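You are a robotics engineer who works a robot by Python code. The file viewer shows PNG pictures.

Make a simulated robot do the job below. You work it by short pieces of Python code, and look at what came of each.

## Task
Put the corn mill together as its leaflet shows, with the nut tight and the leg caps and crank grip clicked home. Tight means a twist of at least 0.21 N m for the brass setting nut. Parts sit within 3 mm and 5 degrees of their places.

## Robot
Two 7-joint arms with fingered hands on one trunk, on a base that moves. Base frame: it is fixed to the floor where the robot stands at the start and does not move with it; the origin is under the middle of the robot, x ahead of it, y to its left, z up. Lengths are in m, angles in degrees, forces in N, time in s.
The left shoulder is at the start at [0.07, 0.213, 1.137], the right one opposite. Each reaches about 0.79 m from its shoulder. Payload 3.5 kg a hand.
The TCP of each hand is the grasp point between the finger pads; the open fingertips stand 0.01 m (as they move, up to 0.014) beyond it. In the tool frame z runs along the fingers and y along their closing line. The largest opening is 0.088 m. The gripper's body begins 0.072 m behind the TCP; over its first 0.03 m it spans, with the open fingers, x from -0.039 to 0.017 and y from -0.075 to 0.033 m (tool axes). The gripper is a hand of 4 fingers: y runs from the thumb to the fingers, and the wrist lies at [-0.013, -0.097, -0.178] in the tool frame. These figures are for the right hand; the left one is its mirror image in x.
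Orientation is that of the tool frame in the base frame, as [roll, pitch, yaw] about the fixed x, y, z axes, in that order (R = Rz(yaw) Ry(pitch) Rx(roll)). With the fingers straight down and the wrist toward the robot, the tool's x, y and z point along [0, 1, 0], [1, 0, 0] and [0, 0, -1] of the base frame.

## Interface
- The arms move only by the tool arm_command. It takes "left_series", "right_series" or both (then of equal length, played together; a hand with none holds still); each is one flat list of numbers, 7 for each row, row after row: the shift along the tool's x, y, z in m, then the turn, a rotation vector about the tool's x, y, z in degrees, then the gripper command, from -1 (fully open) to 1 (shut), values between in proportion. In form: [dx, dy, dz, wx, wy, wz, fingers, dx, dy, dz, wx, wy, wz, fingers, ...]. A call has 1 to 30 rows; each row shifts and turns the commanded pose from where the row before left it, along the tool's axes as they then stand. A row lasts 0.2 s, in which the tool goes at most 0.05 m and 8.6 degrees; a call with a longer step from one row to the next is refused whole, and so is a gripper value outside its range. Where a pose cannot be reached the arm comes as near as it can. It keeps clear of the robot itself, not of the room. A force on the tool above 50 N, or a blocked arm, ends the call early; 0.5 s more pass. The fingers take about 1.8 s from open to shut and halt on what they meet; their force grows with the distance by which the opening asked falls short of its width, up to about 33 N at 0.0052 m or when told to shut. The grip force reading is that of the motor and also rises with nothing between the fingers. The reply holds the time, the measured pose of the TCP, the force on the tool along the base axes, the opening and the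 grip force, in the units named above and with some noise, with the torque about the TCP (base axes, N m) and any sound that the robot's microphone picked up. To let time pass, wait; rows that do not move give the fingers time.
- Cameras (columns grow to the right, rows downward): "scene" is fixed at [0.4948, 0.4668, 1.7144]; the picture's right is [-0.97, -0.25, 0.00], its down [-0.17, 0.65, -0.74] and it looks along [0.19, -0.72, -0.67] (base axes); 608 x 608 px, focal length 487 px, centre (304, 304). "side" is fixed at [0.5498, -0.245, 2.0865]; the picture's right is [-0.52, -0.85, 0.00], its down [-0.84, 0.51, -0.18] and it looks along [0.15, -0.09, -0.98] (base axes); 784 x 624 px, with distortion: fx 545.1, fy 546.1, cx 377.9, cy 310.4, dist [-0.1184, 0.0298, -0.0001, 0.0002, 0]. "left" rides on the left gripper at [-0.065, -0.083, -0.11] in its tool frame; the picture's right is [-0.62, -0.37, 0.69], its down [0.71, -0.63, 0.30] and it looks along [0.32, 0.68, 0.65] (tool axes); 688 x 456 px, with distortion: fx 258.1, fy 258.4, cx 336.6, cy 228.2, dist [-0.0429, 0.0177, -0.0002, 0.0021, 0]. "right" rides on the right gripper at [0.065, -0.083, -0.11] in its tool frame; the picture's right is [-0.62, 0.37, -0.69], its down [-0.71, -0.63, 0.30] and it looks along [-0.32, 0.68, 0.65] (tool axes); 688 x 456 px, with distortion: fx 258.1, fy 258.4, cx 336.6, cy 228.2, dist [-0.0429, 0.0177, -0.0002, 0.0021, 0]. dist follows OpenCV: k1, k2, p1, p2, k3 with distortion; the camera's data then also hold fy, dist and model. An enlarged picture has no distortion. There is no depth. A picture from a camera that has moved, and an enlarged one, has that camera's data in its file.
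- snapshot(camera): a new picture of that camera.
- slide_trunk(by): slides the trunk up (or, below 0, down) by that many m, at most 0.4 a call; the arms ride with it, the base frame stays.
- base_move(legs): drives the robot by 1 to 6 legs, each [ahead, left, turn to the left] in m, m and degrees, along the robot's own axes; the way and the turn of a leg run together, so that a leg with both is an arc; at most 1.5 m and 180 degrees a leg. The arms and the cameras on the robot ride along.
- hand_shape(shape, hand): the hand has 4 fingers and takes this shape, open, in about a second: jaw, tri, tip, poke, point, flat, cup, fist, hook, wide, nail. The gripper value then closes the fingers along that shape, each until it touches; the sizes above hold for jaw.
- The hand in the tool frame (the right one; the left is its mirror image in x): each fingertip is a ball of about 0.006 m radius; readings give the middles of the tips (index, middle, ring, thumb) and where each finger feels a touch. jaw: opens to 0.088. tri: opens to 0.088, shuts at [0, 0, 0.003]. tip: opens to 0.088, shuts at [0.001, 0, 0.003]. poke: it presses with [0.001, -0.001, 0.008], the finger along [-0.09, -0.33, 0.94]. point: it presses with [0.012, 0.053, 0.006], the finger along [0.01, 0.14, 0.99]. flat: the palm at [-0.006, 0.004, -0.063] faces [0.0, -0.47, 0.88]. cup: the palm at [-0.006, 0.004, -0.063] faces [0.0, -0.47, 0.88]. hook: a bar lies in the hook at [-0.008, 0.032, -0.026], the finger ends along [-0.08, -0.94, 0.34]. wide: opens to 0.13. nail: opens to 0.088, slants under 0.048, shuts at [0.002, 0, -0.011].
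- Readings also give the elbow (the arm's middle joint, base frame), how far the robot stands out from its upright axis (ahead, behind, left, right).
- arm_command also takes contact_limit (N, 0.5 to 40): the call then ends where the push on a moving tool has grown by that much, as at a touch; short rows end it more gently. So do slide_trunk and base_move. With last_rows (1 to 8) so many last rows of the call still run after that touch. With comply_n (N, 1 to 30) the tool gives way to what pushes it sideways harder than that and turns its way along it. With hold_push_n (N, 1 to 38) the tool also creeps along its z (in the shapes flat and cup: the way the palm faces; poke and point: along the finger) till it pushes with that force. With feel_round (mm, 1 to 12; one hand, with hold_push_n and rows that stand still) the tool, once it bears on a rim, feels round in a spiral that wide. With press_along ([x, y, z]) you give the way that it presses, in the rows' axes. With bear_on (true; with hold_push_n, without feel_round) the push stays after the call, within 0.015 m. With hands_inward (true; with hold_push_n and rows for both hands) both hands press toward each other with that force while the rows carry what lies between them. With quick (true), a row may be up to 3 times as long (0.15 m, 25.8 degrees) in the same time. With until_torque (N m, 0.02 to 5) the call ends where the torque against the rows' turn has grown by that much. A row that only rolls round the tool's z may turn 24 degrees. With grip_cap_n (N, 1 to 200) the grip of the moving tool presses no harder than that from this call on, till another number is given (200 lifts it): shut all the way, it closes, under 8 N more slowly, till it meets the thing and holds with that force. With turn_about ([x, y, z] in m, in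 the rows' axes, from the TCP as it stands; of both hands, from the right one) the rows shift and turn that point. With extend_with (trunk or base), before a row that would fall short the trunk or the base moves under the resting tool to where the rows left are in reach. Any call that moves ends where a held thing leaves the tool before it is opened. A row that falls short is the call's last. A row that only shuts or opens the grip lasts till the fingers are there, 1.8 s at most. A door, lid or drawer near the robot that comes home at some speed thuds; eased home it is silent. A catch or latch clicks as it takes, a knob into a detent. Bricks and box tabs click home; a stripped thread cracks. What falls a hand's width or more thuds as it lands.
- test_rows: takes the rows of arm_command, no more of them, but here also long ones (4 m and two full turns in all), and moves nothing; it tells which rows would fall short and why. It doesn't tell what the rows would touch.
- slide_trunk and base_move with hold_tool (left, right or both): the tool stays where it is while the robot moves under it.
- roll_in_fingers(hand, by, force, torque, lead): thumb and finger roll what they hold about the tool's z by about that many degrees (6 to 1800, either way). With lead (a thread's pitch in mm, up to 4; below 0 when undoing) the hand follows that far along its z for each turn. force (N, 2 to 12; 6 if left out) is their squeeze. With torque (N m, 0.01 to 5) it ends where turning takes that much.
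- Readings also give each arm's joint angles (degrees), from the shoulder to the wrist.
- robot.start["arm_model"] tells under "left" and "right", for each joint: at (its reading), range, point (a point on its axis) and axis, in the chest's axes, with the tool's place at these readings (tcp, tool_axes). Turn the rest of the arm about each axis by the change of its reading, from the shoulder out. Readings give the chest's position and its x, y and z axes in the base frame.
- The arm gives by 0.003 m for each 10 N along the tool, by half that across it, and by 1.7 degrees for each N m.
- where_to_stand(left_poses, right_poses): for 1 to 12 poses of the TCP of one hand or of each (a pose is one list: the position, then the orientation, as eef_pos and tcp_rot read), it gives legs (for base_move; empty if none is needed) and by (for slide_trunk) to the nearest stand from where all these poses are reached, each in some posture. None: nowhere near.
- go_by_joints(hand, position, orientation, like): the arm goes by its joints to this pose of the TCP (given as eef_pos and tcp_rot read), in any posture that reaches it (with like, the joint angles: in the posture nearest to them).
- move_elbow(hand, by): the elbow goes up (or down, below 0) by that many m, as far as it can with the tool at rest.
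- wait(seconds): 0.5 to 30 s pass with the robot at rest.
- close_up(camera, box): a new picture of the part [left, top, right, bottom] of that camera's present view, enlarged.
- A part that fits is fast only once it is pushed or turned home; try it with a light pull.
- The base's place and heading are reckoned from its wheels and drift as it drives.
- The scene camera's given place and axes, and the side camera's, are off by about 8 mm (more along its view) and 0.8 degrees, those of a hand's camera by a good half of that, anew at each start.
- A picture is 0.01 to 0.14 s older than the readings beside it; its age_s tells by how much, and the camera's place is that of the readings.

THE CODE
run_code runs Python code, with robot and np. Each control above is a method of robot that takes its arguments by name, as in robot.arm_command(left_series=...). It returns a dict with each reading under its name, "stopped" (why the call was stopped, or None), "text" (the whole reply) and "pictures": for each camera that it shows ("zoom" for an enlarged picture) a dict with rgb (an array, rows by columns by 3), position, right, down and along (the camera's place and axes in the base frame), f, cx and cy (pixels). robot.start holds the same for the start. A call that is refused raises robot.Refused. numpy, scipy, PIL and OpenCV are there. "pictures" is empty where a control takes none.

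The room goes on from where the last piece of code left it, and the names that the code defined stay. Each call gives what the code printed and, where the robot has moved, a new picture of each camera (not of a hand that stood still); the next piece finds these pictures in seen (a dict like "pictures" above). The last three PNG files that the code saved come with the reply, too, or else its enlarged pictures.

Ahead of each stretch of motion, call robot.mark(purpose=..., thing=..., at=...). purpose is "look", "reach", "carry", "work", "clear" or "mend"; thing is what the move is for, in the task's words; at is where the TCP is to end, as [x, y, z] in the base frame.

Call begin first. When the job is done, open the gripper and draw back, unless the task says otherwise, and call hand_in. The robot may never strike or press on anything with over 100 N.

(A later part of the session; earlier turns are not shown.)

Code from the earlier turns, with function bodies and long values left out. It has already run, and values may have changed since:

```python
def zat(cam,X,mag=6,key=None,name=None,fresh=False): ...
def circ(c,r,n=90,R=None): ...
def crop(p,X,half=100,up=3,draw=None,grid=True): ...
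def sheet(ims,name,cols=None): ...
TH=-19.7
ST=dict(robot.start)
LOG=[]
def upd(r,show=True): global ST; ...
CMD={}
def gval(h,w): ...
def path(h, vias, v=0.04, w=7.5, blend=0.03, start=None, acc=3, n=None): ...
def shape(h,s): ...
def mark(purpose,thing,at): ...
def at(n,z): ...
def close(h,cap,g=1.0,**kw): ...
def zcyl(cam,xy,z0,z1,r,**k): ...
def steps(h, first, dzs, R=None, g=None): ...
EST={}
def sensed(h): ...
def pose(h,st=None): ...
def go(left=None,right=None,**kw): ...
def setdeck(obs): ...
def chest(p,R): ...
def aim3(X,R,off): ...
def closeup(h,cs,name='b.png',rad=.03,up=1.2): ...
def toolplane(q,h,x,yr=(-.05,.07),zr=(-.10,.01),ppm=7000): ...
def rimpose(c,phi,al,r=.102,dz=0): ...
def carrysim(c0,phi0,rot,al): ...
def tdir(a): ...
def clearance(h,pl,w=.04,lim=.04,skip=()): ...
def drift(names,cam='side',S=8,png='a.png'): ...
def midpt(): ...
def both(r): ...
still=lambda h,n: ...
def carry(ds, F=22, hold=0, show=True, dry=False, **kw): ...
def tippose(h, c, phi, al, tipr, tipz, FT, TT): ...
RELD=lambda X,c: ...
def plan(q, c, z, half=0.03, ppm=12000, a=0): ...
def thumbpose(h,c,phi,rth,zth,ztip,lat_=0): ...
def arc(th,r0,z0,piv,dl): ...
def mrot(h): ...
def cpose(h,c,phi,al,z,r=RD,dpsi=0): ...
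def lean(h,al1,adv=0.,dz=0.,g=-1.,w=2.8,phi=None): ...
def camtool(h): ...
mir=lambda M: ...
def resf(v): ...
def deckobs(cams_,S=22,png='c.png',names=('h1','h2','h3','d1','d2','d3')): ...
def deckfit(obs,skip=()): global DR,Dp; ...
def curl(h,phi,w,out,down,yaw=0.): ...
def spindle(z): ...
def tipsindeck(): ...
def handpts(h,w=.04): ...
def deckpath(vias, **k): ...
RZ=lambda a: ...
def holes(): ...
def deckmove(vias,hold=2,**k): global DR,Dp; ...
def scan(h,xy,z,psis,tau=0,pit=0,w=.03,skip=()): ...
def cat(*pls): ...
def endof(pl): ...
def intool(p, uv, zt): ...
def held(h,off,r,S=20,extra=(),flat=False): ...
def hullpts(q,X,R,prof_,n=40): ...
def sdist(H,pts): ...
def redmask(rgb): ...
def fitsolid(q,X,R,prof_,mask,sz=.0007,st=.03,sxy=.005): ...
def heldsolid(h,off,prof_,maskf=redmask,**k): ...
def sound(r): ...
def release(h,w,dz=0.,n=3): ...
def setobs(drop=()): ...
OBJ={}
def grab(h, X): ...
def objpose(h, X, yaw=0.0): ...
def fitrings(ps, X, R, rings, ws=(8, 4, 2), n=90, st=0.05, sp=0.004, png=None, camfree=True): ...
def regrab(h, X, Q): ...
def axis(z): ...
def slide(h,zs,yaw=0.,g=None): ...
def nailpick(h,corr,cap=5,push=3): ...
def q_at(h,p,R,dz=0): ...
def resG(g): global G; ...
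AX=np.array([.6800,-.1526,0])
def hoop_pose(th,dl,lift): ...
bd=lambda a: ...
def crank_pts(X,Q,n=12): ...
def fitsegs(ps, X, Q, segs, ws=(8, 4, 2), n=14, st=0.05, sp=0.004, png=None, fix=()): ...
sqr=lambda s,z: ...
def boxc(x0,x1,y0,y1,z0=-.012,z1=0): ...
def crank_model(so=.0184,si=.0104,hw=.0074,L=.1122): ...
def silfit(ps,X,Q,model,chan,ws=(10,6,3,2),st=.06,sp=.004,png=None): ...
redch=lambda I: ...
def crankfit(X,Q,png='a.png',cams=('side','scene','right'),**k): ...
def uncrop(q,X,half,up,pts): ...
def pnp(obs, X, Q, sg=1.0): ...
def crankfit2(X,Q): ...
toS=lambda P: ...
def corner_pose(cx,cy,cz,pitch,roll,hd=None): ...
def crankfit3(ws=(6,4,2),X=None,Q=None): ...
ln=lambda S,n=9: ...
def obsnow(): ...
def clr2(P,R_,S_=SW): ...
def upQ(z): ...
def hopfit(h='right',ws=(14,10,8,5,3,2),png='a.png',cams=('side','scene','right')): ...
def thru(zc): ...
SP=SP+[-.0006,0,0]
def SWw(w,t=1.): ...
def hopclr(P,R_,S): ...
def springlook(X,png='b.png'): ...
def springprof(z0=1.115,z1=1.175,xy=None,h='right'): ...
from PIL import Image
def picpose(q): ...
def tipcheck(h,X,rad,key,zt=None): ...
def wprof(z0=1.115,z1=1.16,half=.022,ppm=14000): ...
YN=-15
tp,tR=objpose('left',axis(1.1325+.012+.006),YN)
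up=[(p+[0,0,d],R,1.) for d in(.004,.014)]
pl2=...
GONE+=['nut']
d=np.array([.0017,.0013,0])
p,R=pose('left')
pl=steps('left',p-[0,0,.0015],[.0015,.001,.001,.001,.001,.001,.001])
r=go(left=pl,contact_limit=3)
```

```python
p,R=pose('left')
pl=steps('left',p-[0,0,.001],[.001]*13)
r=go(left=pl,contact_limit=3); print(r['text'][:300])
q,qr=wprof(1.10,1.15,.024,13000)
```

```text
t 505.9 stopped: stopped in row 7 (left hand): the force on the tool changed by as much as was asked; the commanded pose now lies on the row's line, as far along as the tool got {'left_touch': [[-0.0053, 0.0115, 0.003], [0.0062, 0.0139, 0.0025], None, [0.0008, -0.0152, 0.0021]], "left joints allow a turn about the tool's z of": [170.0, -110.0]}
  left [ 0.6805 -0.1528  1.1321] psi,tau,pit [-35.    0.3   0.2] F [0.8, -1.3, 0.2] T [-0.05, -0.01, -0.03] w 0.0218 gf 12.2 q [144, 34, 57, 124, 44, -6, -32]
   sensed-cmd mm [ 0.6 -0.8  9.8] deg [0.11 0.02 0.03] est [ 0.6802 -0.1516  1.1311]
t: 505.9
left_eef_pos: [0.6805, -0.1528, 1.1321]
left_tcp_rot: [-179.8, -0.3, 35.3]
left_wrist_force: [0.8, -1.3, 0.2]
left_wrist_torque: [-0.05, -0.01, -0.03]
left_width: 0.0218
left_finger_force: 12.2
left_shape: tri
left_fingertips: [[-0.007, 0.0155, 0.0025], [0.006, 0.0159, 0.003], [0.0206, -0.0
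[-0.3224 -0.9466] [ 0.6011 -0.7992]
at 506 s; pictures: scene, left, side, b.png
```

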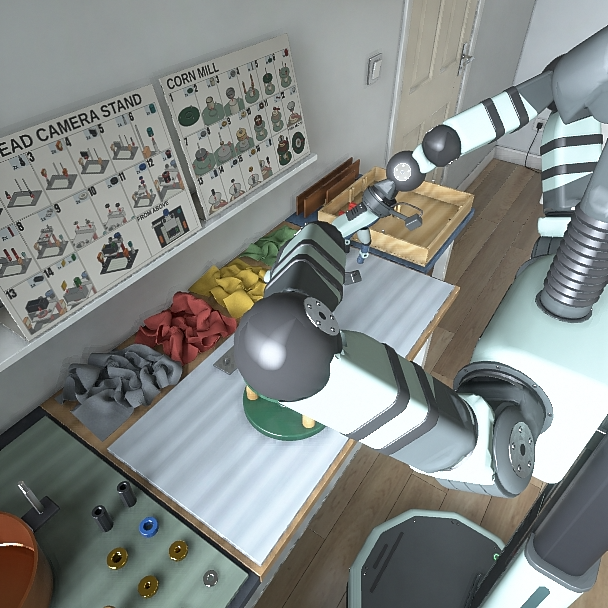

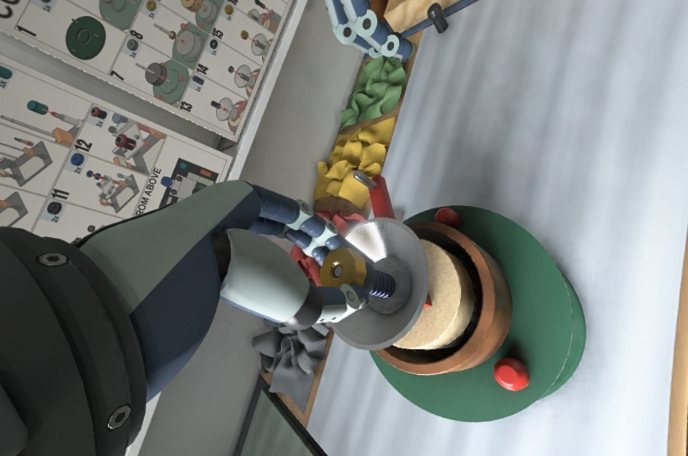

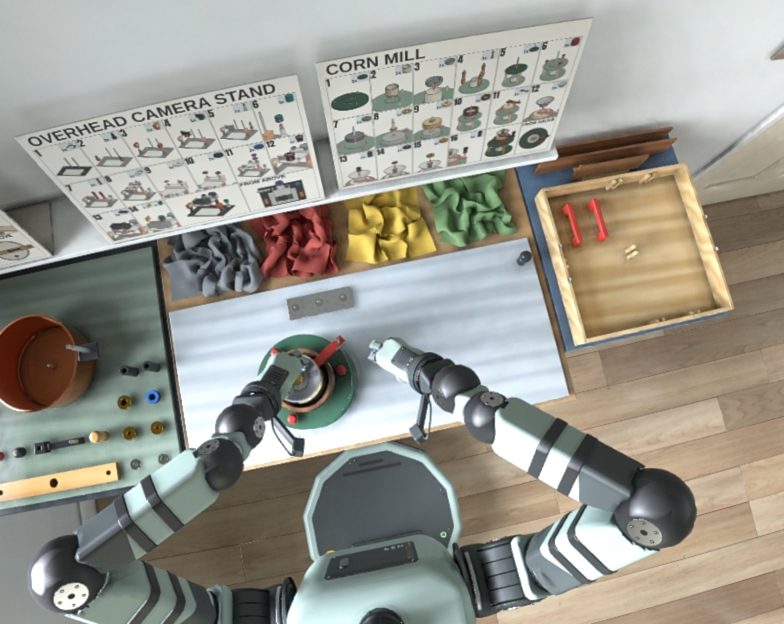

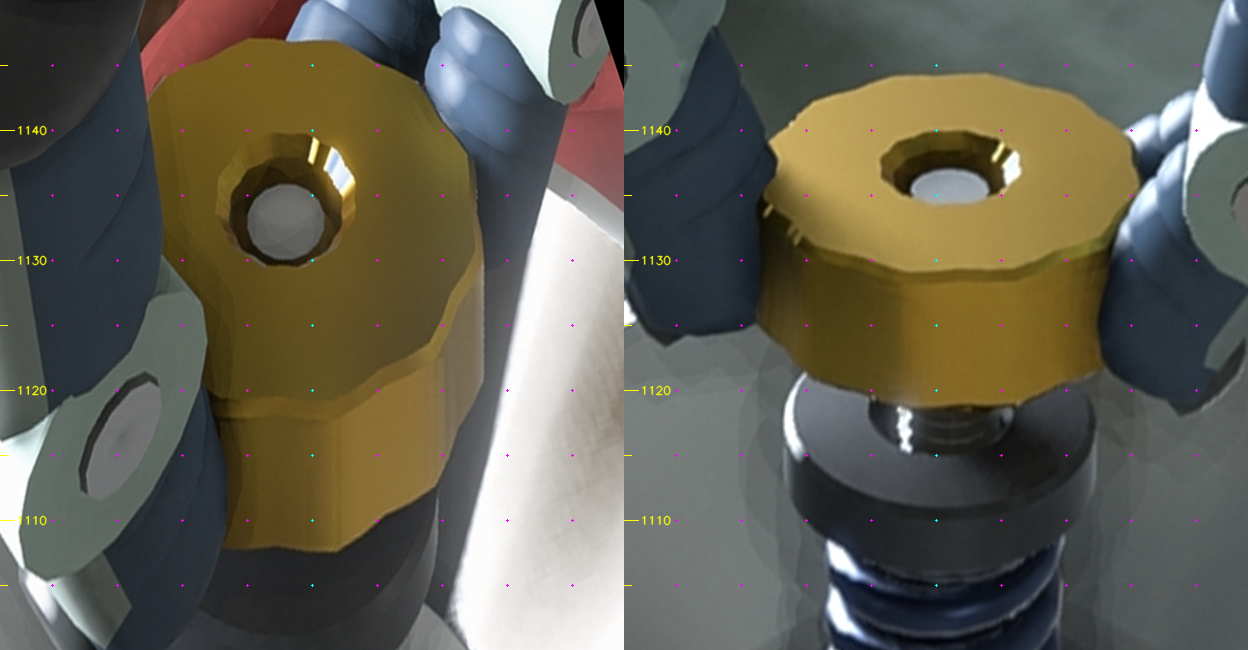

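```python
mark('work','brass nut',pose('left')[0]-[0,0,.008])
r=go(left=release('left',.034,0,2),show=False)
shape('left','tip')
print(ST['left_eef_pos'],pose('left')[0])
q,qr=wprof(1.10,1.15,.024,13000)
```

```text
left tip 0.0793 [[0.0001, 0.0459, 0.002], [0.0072, -0.0033, -0.0353], [0.0213, -0.006, -0.047], [-0.0002, -0.0509, 0.0009]] None
[0.6774, -0.1497, 1.1316] [ 0.68   -0.1512  1.131 ]
[-0.3283 -0.9446] [ 0.6002 -0.7999]
at 510 s; pictures: scene, left, side, b.png
```

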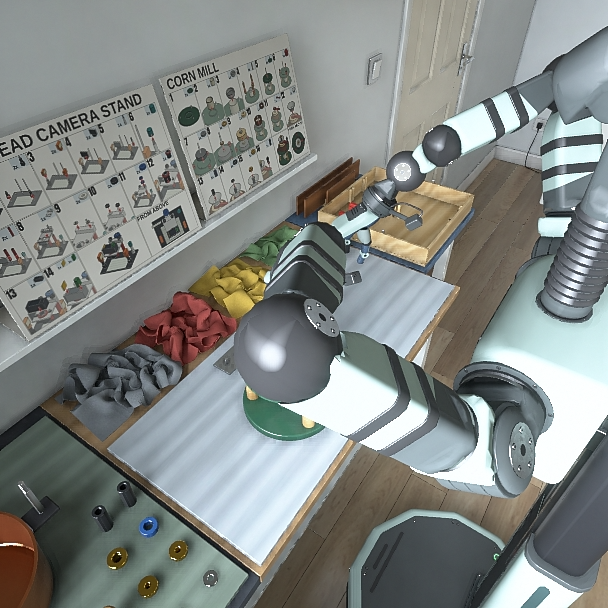

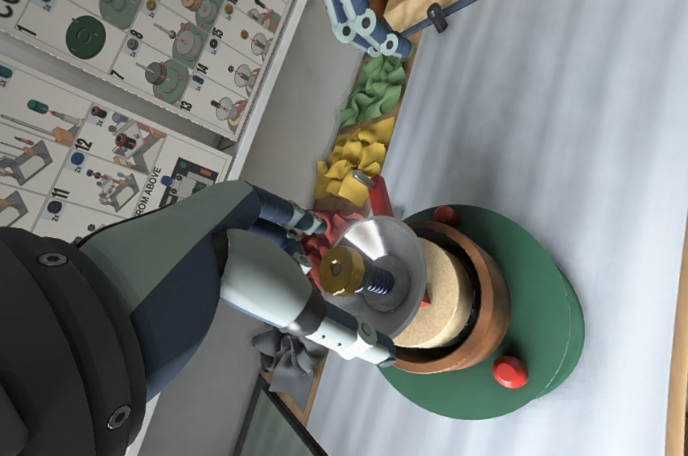

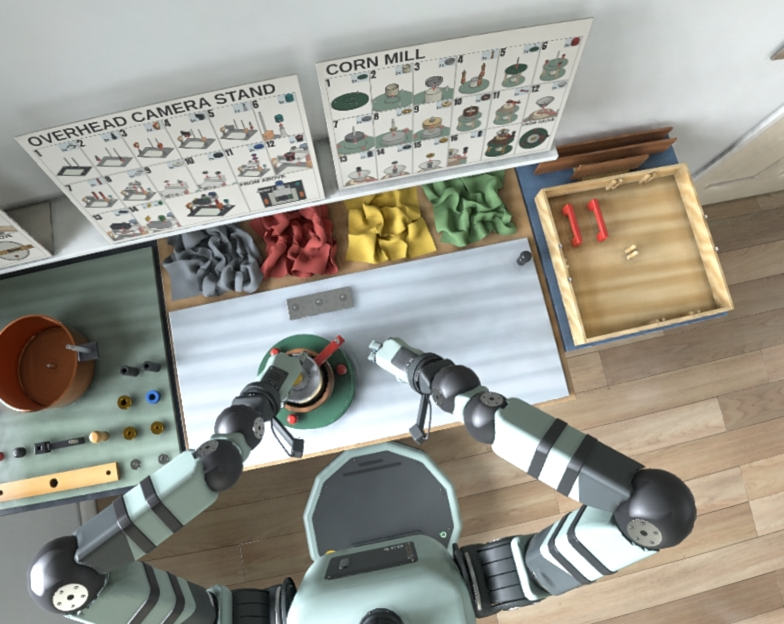

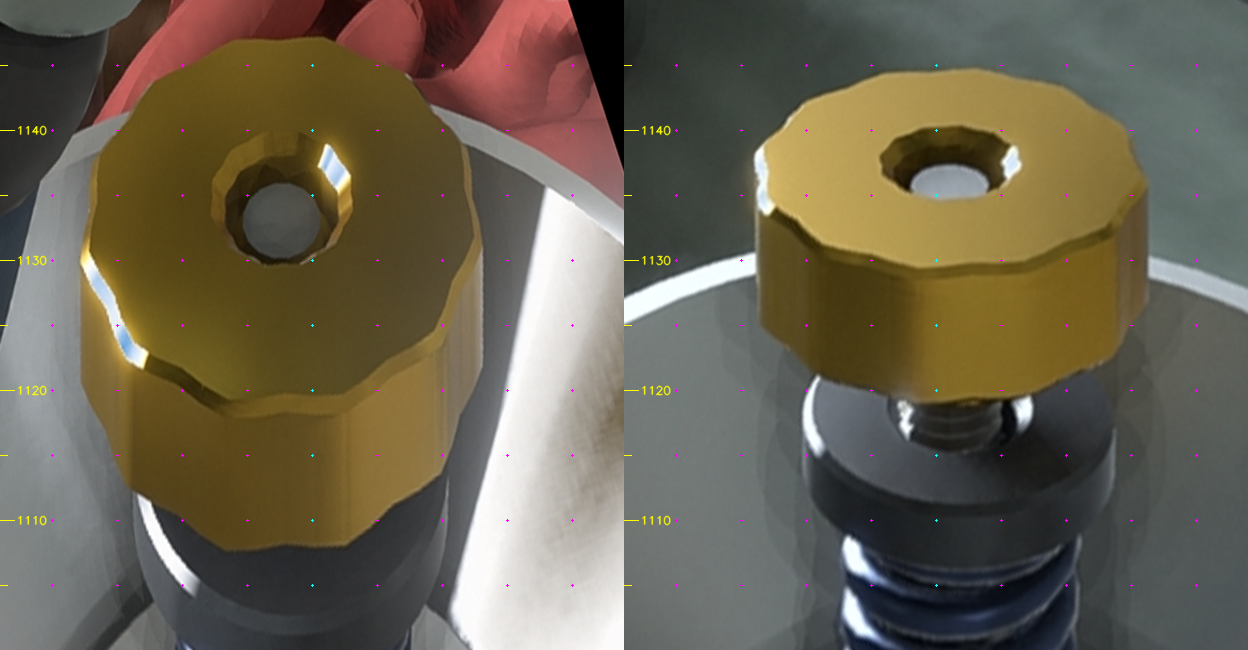

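```python
print(LOG[-1][:900])
qr=zcyl('right',SP,1.04,1.14,.07,key='mill_r')
PIN0=np.array([0.7027,-0.251,1.097])
im=crop(qr,at(SP,1.085),300,1.5,[circ(at(SP,1.1051),.0425,48),circ(at(AX,1.046),.06,48)],grid=False)
Image.fromarray(im).save('a.png')
qs=zat('side',at(SP,1.07),6,'mill_s',fresh=True)
Image.fromarray(plan(qs,SP[:2],1.069,.125,4000,-TH)).save('b.png')
pp,Rp=picpose(q); 
def nutrel(q,zt):
    # nut's top-hole centre in the tool frame
    pass
print(pp)
```

```text
t: 508.5
left_eef_pos: [0.6774, -0.1497, 1.1316]
left_tcp_rot: [-179.9, -0.3, 35.3]
left_wrist_force: [-0.9, -0.1, 0.5]
left_wrist_torque: [0.02, -0.02, 0.06]
left_width: 0.0793
left_finger_force: 0.1
left_shape: tip
left_fingertips: [[0.0001, 0.0459, 0.002], [0.0072, -0.0033, -0.0353], [0.0213, -0.006, -0.047], [-0.0002, -0.0509, 0.0009]]
left_joint angles: [144.4, 34.8, 57.4, 124.0, 44.2, -6.2, -32.0]
left_elbow: [0.5755, 0.1891, 1.417]
right_eef_pos: [0.6034, -0.3103, 1.1418]
right_tcp_rot: [179.6, 0.1, 112.2]
right_wrist_force: [0.1, 0.5, -0.1]
right_wrist_torque: [0.01, -0.04, 0.0]
right_width: 0.039
right_finger_force: 0.0
right_shape: tri
right_fingertips: [[0.0082, 0.0252, 0.0041], [-0.0072, 0.0258, 0.0024], [-0.0209, -0.0062, -0.0453], [0.0004, -0.0276, 0.0031]]
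right_joint angles: [160.9, 31.2, 34.3, 126.9, 21.5, -13.2, -37.9]
right_elbow: [0.2778, -0.4609, 1.4563]
trunk travel
[ 0.6793 -0.1497  1.1305]
at 513 s; pictures: a.png, b.png
```

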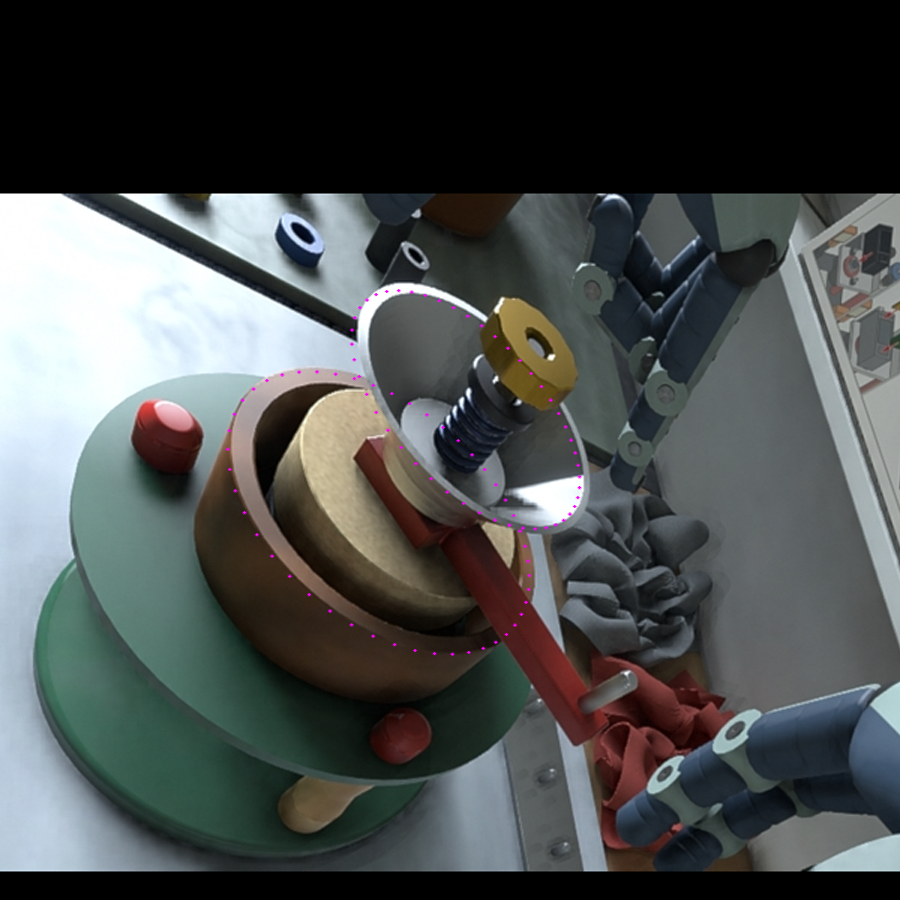

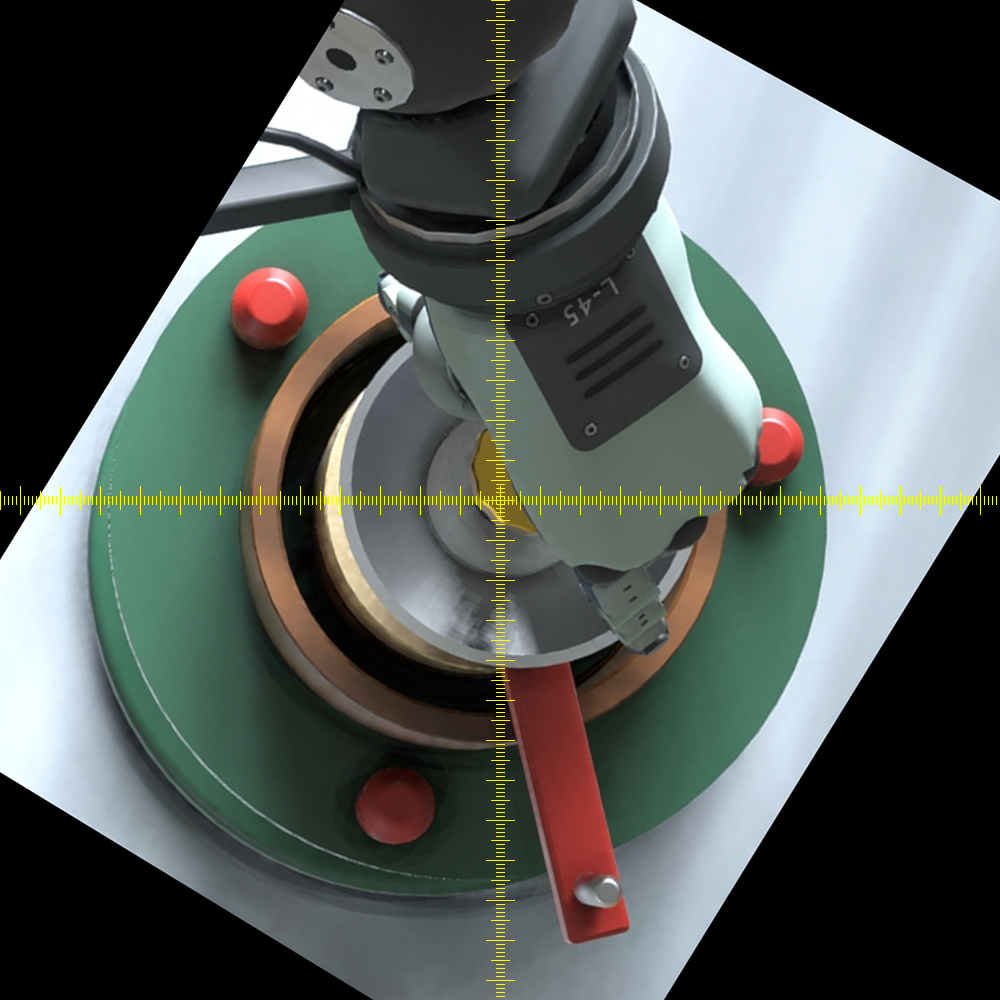

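```python
p,R=pose('left')
r=go(left=([(p+R@np.array([.0012,.0006,0]),R,gval('left',.036))],(p,R)),show=False); print(r['left_fingertips'])
r=upd(robot.roll_in_fingers(hand='left',by=360,force=6,torque=.3,lead=1.25),False); print(r['text'])
q,qr=wprof(1.10,1.15,.024,13000)
```

```text
[[-0.0001, 0.0351, 0.003], [0.0072, -0.0026, -0.0391], [0.0213, -0.006, -0.047], [0.0001, -0.0354, 0.0021]]
t: 544.0
left_eef_pos: [0.6803, -0.1502, 1.1305]
left_tcp_rot: [-179.8, -0.3, 35.3]
left_wrist_force: [0.1, -0.1, 0.4]
left_mean force: [0.65, -0.53, 0.13]
left_wrist_torque: [-0.01, 0.01, 0.02]
left_width: 0.0329
left_finger_force: 0.0
left_shape: tip
left_fingertips: [[-0.0007, 0.0229, 0.0036], [0.0072, -0.0026, -0.0393], [0.0206, -0.0055, -0.0467], [0.0002, -0.0245, 0.0016]]
left_joint angles: [144.1, 34.7, 57.2, 123.7, 44.0, -6.1, -32.4]
left_elbow: [0.575, 0.1898, 1.4171]
right_eef_pos: [0.6044, -0.309, 1.1409]
right_tcp_rot: [179.6, 0.0, 112.1]
right_wrist_force: [0.0, -0.1, 0.4]
right_mean force: [-0.02, -0.03, -0.05]
right_wrist_torque: [0.01, -0.03, -0.03]
right_width: 0.039
right_finger_force: 0.0
right_shape: tri
right_fingertips: [[0.0082, 0.0252, 0.0041], [-0.0072, 0.0258, 0.0024], [-0.0209, -0.0062, -0.0453], [0.0004, -0.0276, 0.0031]]
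right_joint angles: [160.8, 31.1, 34.3, 126.7, 21.5, -13.3, -38.0]
right_elbow: [0.2794, -0.463, 1.4545]
trunk travel left (down, up): [-0.78, 0.06]
robot x, y, heading: [0.2343, -0.0722, -20.2]
stands out: [0.493, 0.265, 0.434, 0.425]
chest position: [0.2369, -0.0688, 1.2178]
chest axes: [[0.9392, -0.3434, -0.0026], [0.3434, 0.9392, 0.0001], [0.0024, -0.001, 1.0]]
fingers rolled: 358.0
strokes: 12
[-0.329  -0.9443] [ 0.6 -0.8]
at 544 s; pictures: scene, left, side, b.png
```

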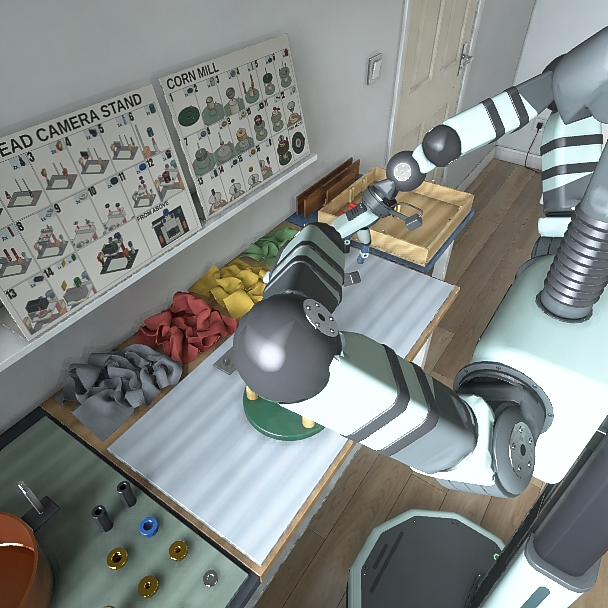

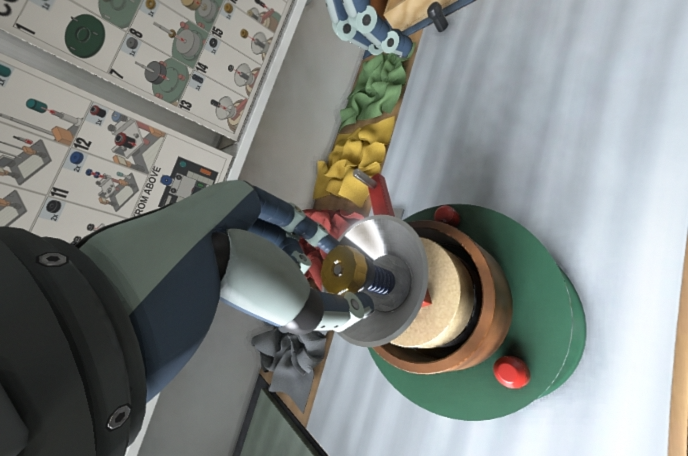

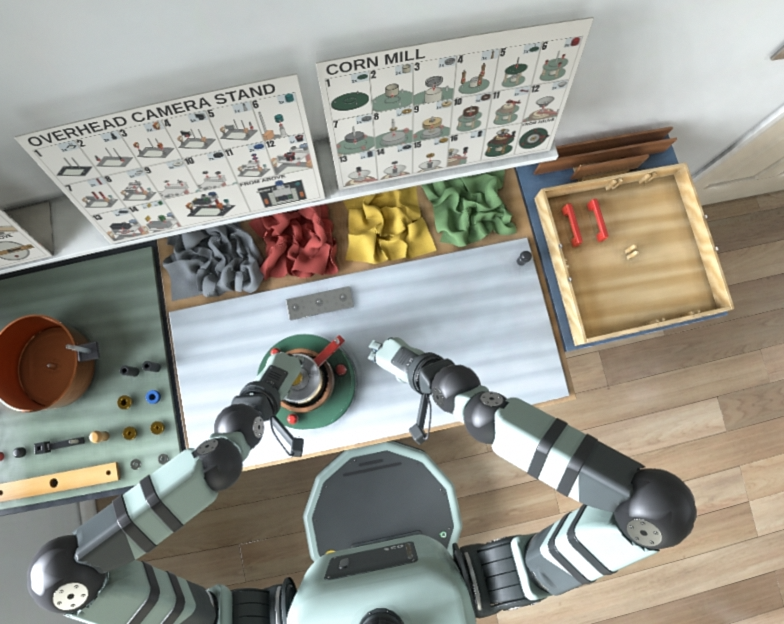

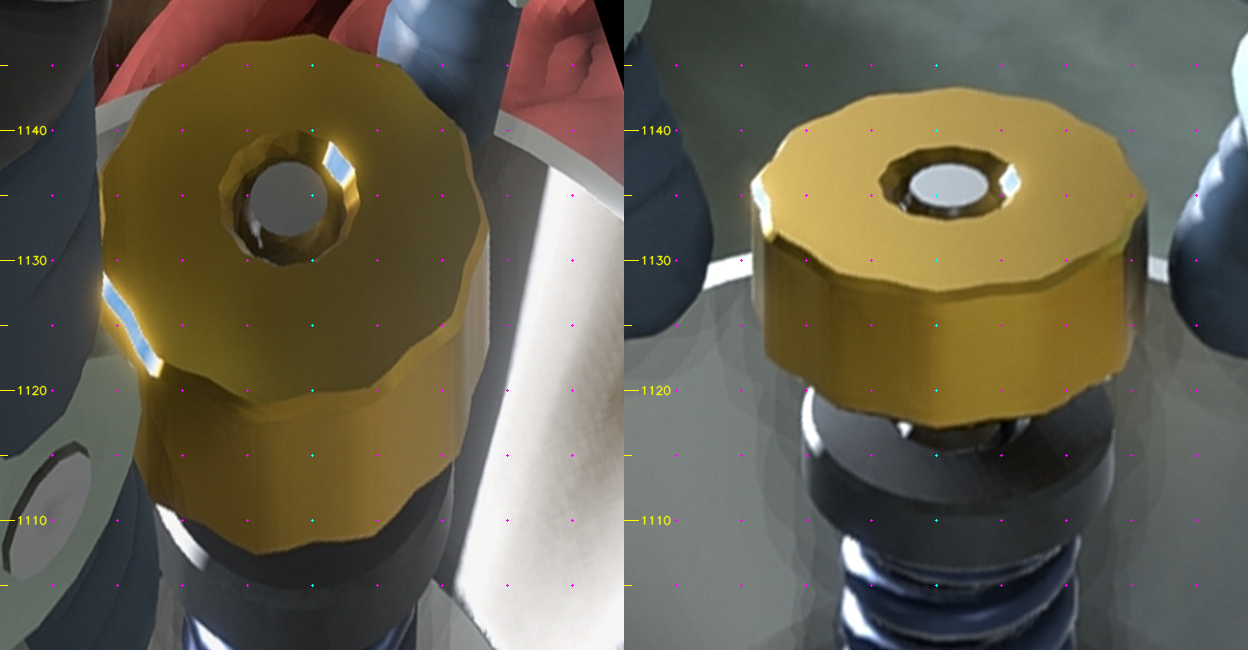

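```python
r=upd(robot.roll_in_fingers(hand='left',by=900,force=6,torque=.15,lead=1.7),False); t=r['text']; print(t[:420]); print(t[t.find('chest axes'):])
q,qr=wprof(1.095,1.145,.024,13000)
```

```text
t: 604.0
left_eef_pos: [0.6805, -0.1504, 1.1258]
left_tcp_rot: [-179.7, -0.1, 35.0]
left_wrist_force: [-0.1, -0.3, -0.3]
left_wrist_torque: [0.02, 0.01, 0.0]
left_width: 0.046
left_finger_force: 0.1
left_shape: tip
left_fingertips: [[-0.0007, 0.0287, 0.0043], [0.0081, -0.0041, -0.0408], [0.0216, -0.006, -0.0473], [0.0, -0.029, 0.0034]]
left_joint angles: [143.9, 34.5, 56.1, 123.8, 43.0, -5.6, -32.7]
left_elbow: [0.57
chest axes: [[0.9392, -0.3435, -0.0026], [0.3435, 0.9392, 0.0002], [0.0024, -0.0011, 1.0]]
fingers rolled: 875.0
strokes: 24
stopped: the twist at the wrist rose to the torque asked for
[-0.3339 -0.9426] [ 0.6006 -0.7996]
at 604 s; pictures: scene, left, side, b.png
```

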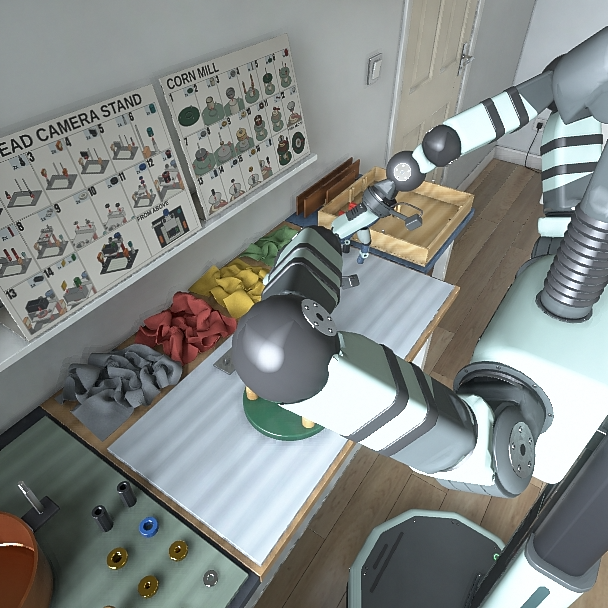

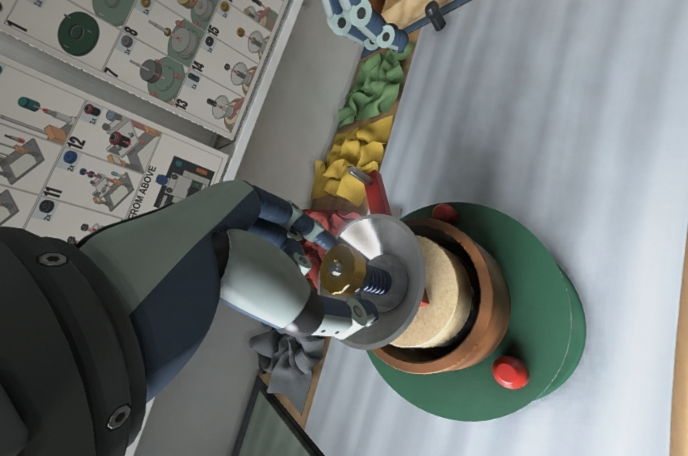

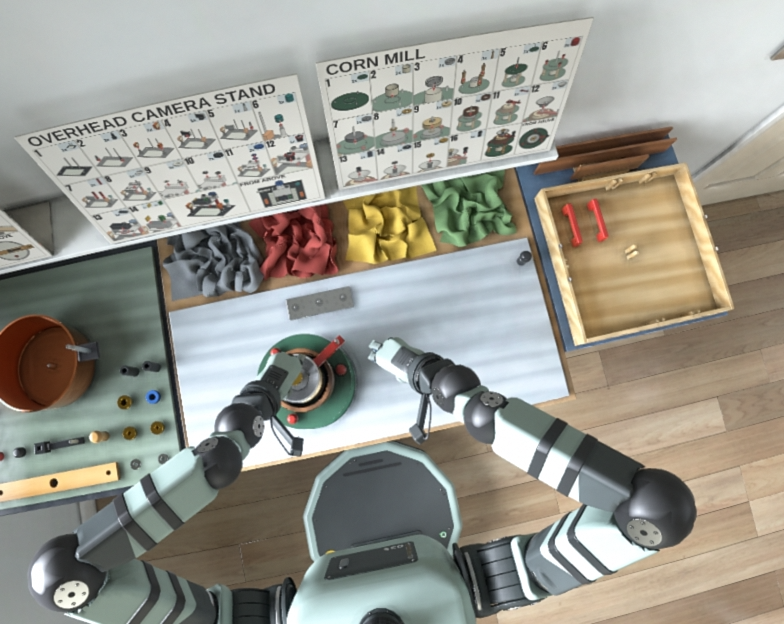

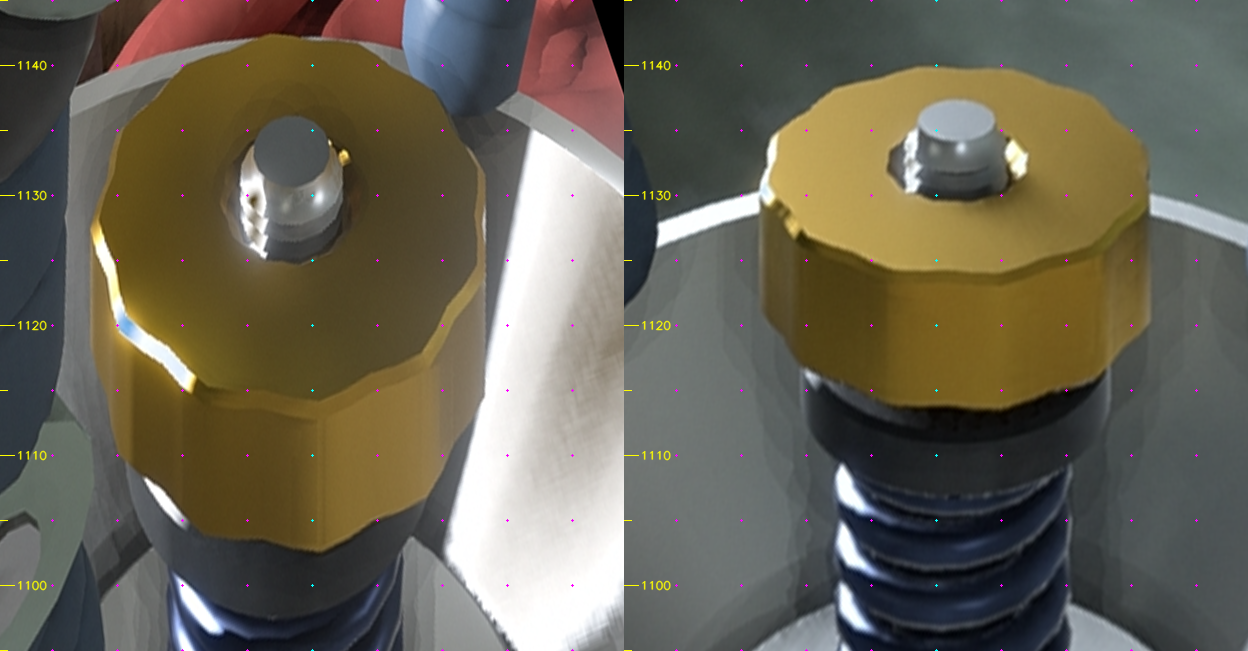

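```python
p,R=sensed('left'); EST['left']=(.5*(p+np.array([.6808,-.1508,1.1255])),R); CMD['left']=EST['left']
QS0=zat('side',at(SP,1.07),6,'mill_s0',fresh=True)
r=close('left',25); print(r['left_wrist_torque'])
r=upd(robot.arm_command(left_series=[0,0,0,0,0,2.,1.]*14,until_torque=.33),False); t=r['text']; print(t[:600]); print(r['stopped']); print(t[t.find('chest axes'):])
QS1=zat('side',at(SP,1.07),6,'mill_s1',fresh=True)
sheet([plan(QS0,SP[:2],1.069,.125,3200,-TH),plan(QS1,SP[:2],1.069,.125,3200,-TH)],'a.png',2)
q,qr=wprof(1.095,1.145,.024,13000)
```

```text
t 605.9 stopped: None {'left_mean force': [0.3, -0.71, -0.14], 'left_touch': [[-0.0006, 0.0145, 0.0038], None, None, [0.0003, -0.0145, 0.0022]], "left joints allow a turn about the tool's z of": [170.0, -110.0]}
  left [ 0.6807 -0.1508  1.1256] psi,tau,pit [-35.5   0.2   0.2] F [0.6, -1.6, 0.0] T [-0.07, -0.01, -0.02] w 0.0185 gf 24.9 q [144, 34, 56, 124, 43, -6, -33]
   tips [[0.0003, 0.0158, 0.0042], [0.0083, -0.0032, -0.0454], [0.021, -0.0068, -0.0506], [-0.0003, -0.0165, 0.0024]]
[-0.07, -0.01, -0.02]
t: 610.1
left_eef_pos: [0.6803, -0.1503, 1.1257]
left_tcp_rot: [-180.0, -0.3, 7.4]
left_wrist_force: [0.9, -1.2, -1.0]
left_wrist_torque: [-0.06, -0.02, 0.23]
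left_width: 0.0184
left_finger_force: 24.7
left_shape: tip
left_fingertips: [[0.0001, 0.0161, 0.0032], [0.0078, -0.0012, -0.0485], [0.0205, -0.0039, -0.0556], [-0.0021, -0.0171, 0.0019]]
left_touch: [[0.0, 0.0138, 0.0034], -, -, [-0.0017, -0.0143, 0.0016]]
left_joint angles: [140.3, 39.2, 53.7, 116.9, 32.7, -20.7, -63.7]
left_elbow: [0.5871, 0.2063, 1.3915]
right_eef_pos: [0.6046, -0.309, 1.1409]
right_tcp_rot: [179.6, 0.0, 112.1]
right_
None
chest axes: [[0.9392, -0.3435, -0.0031], [0.3435, 0.9392, 0.0], [0.0029, -0.0011, 1.0]]
[-0.7304 -0.683 ] [ 0.6004 -0.7997]
at 610 s; pictures: scene, left, side, a.png, b.png
```

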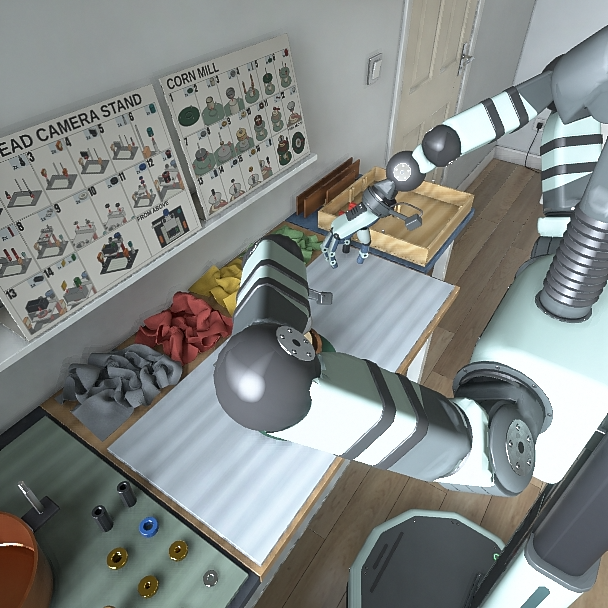

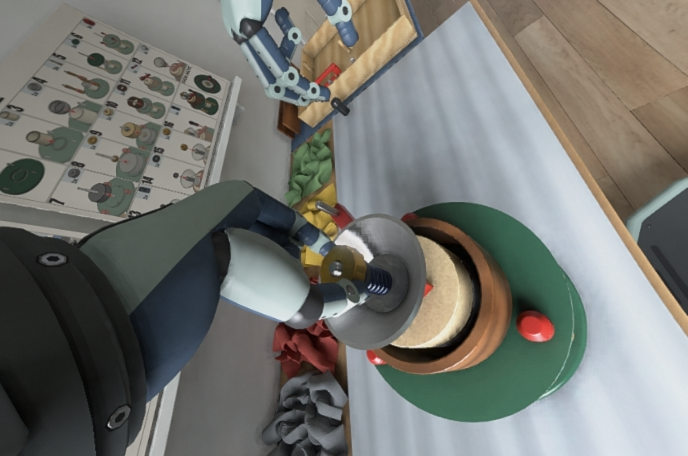

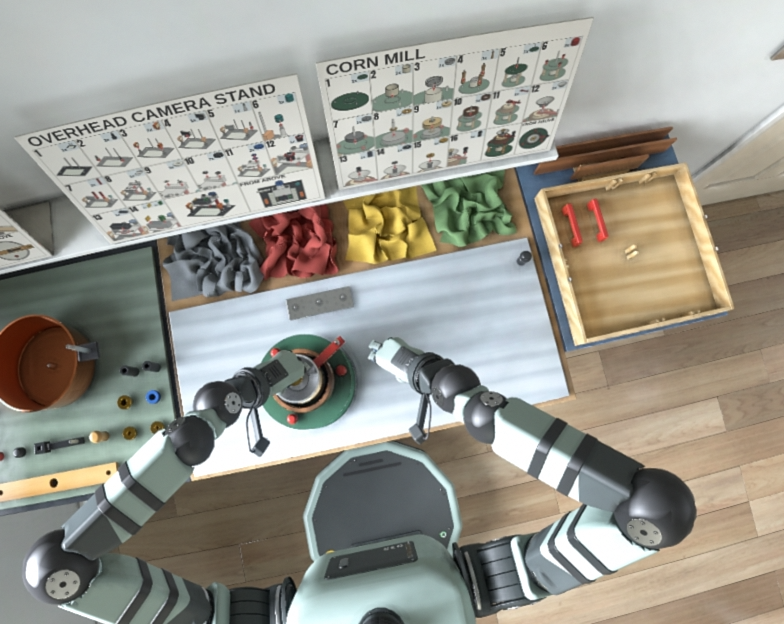

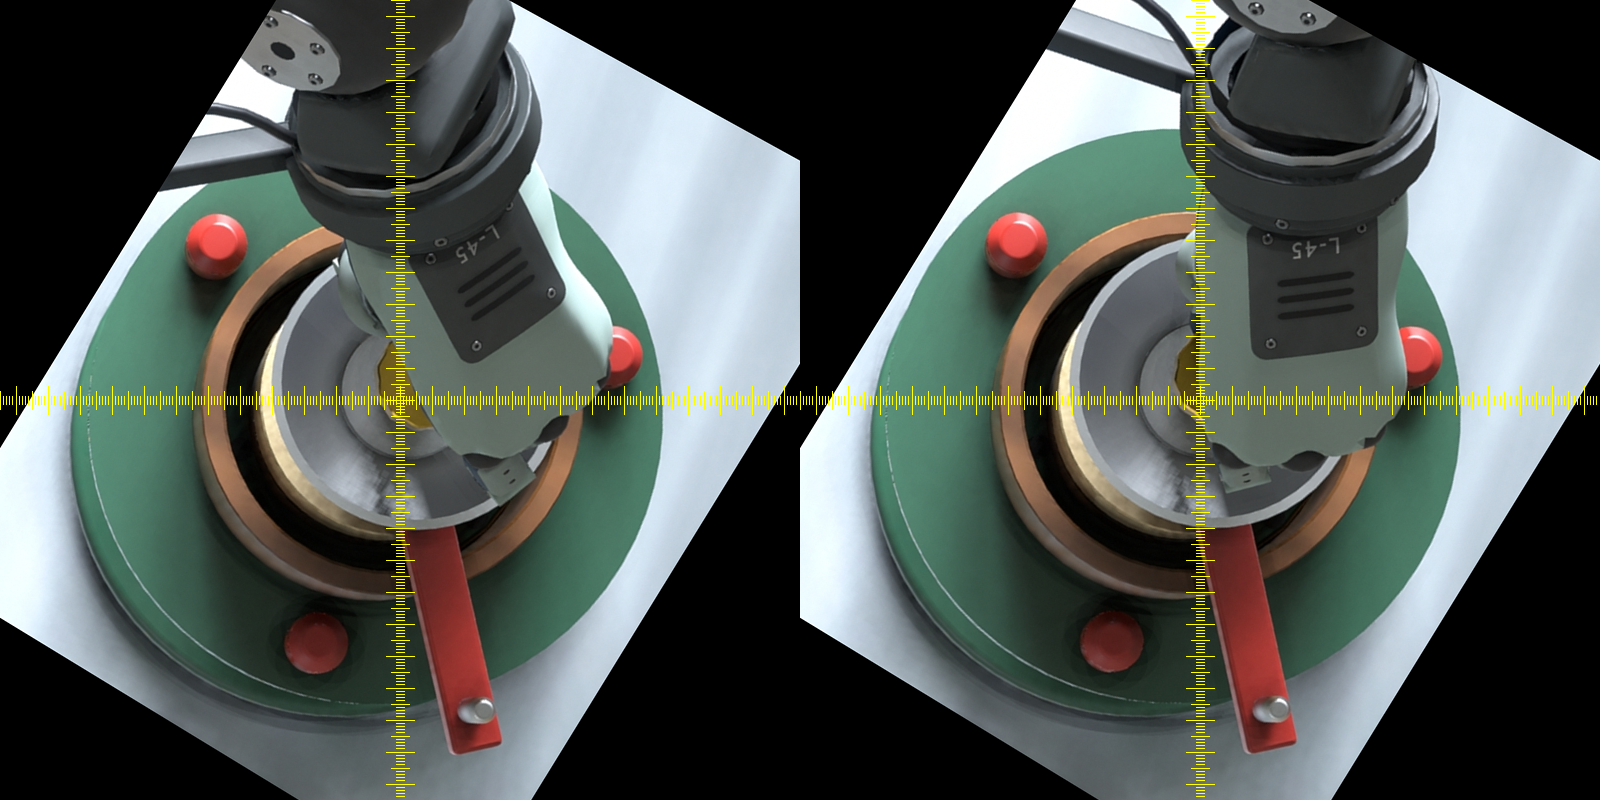

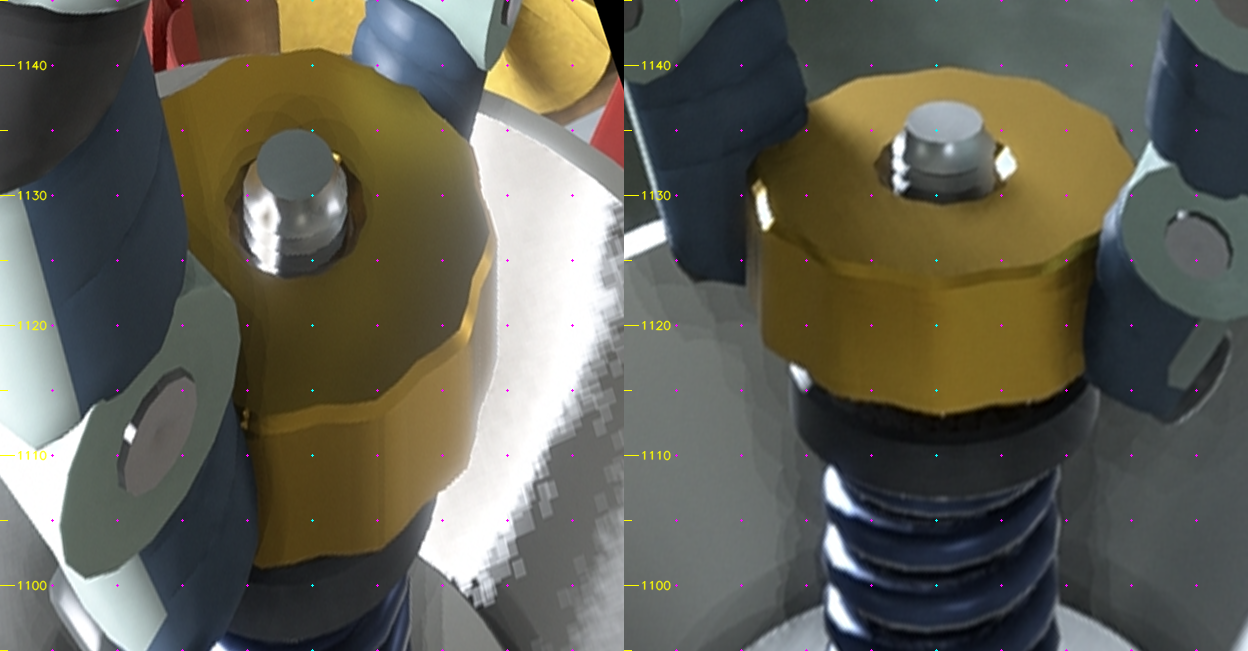

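```python
r=upd(robot.arm_command(left_series=[0,0,0,0,0,2.,1.]*9,until_torque=.10),False); t=r['text']; print(t[:420]); print(r['stopped']); print(t[t.find('chest axes'):])
tz=[r['left_wrist_torque'][2]]
for i in range(6):
    s=robot.snapshot(camera='right'); tz.append(s.get('left_wrist_torque',[0,0,None])[2])
print(tz)
QS1=zat('side',at(SP,1.07),6,'mill_s1',fresh=True)
sheet([plan(QS0,SP[:2],1.069,.125,3200,-TH),plan(QS1,SP[:2],1.069,.125,3200,-TH)],'a.png',2)
q,qr=wprof(1.095,1.145,.024,13000)
```

```text
t: 612.2
left_eef_pos: [0.6802, -0.1504, 1.1258]
left_tcp_rot: [179.9, 0.0, -10.4]
left_wrist_force: [0.3, -0.9, -0.2]
left_wrist_torque: [-0.01, -0.03, 0.33]
left_width: 0.0183
left_finger_force: 24.8
left_shape: tip
left_fingertips: [[-0.0002, 0.0161, 0.0038], [0.0078, -0.0012, -0.0485], [0.0205, -0.0039, -0.0556], [-0.0006, -0.017, 0.0021]]
left_touch: [[-0.0003, 0.0143, 0.0045], -, -, [-0.0009, -0.0135, 0.0014]]

None
chest axes: [[0.9392, -0.3434, -0.0032], [0.3434, 0.9392, 0.0], [0.003, -0.0011, 1.0]]
[0.33, None, None, None, None, None, None]
[-0.9079 -0.4193] [ 0.6009 -0.7994]
at 612 s; pictures: scene, left, side, a.png, b.png
```

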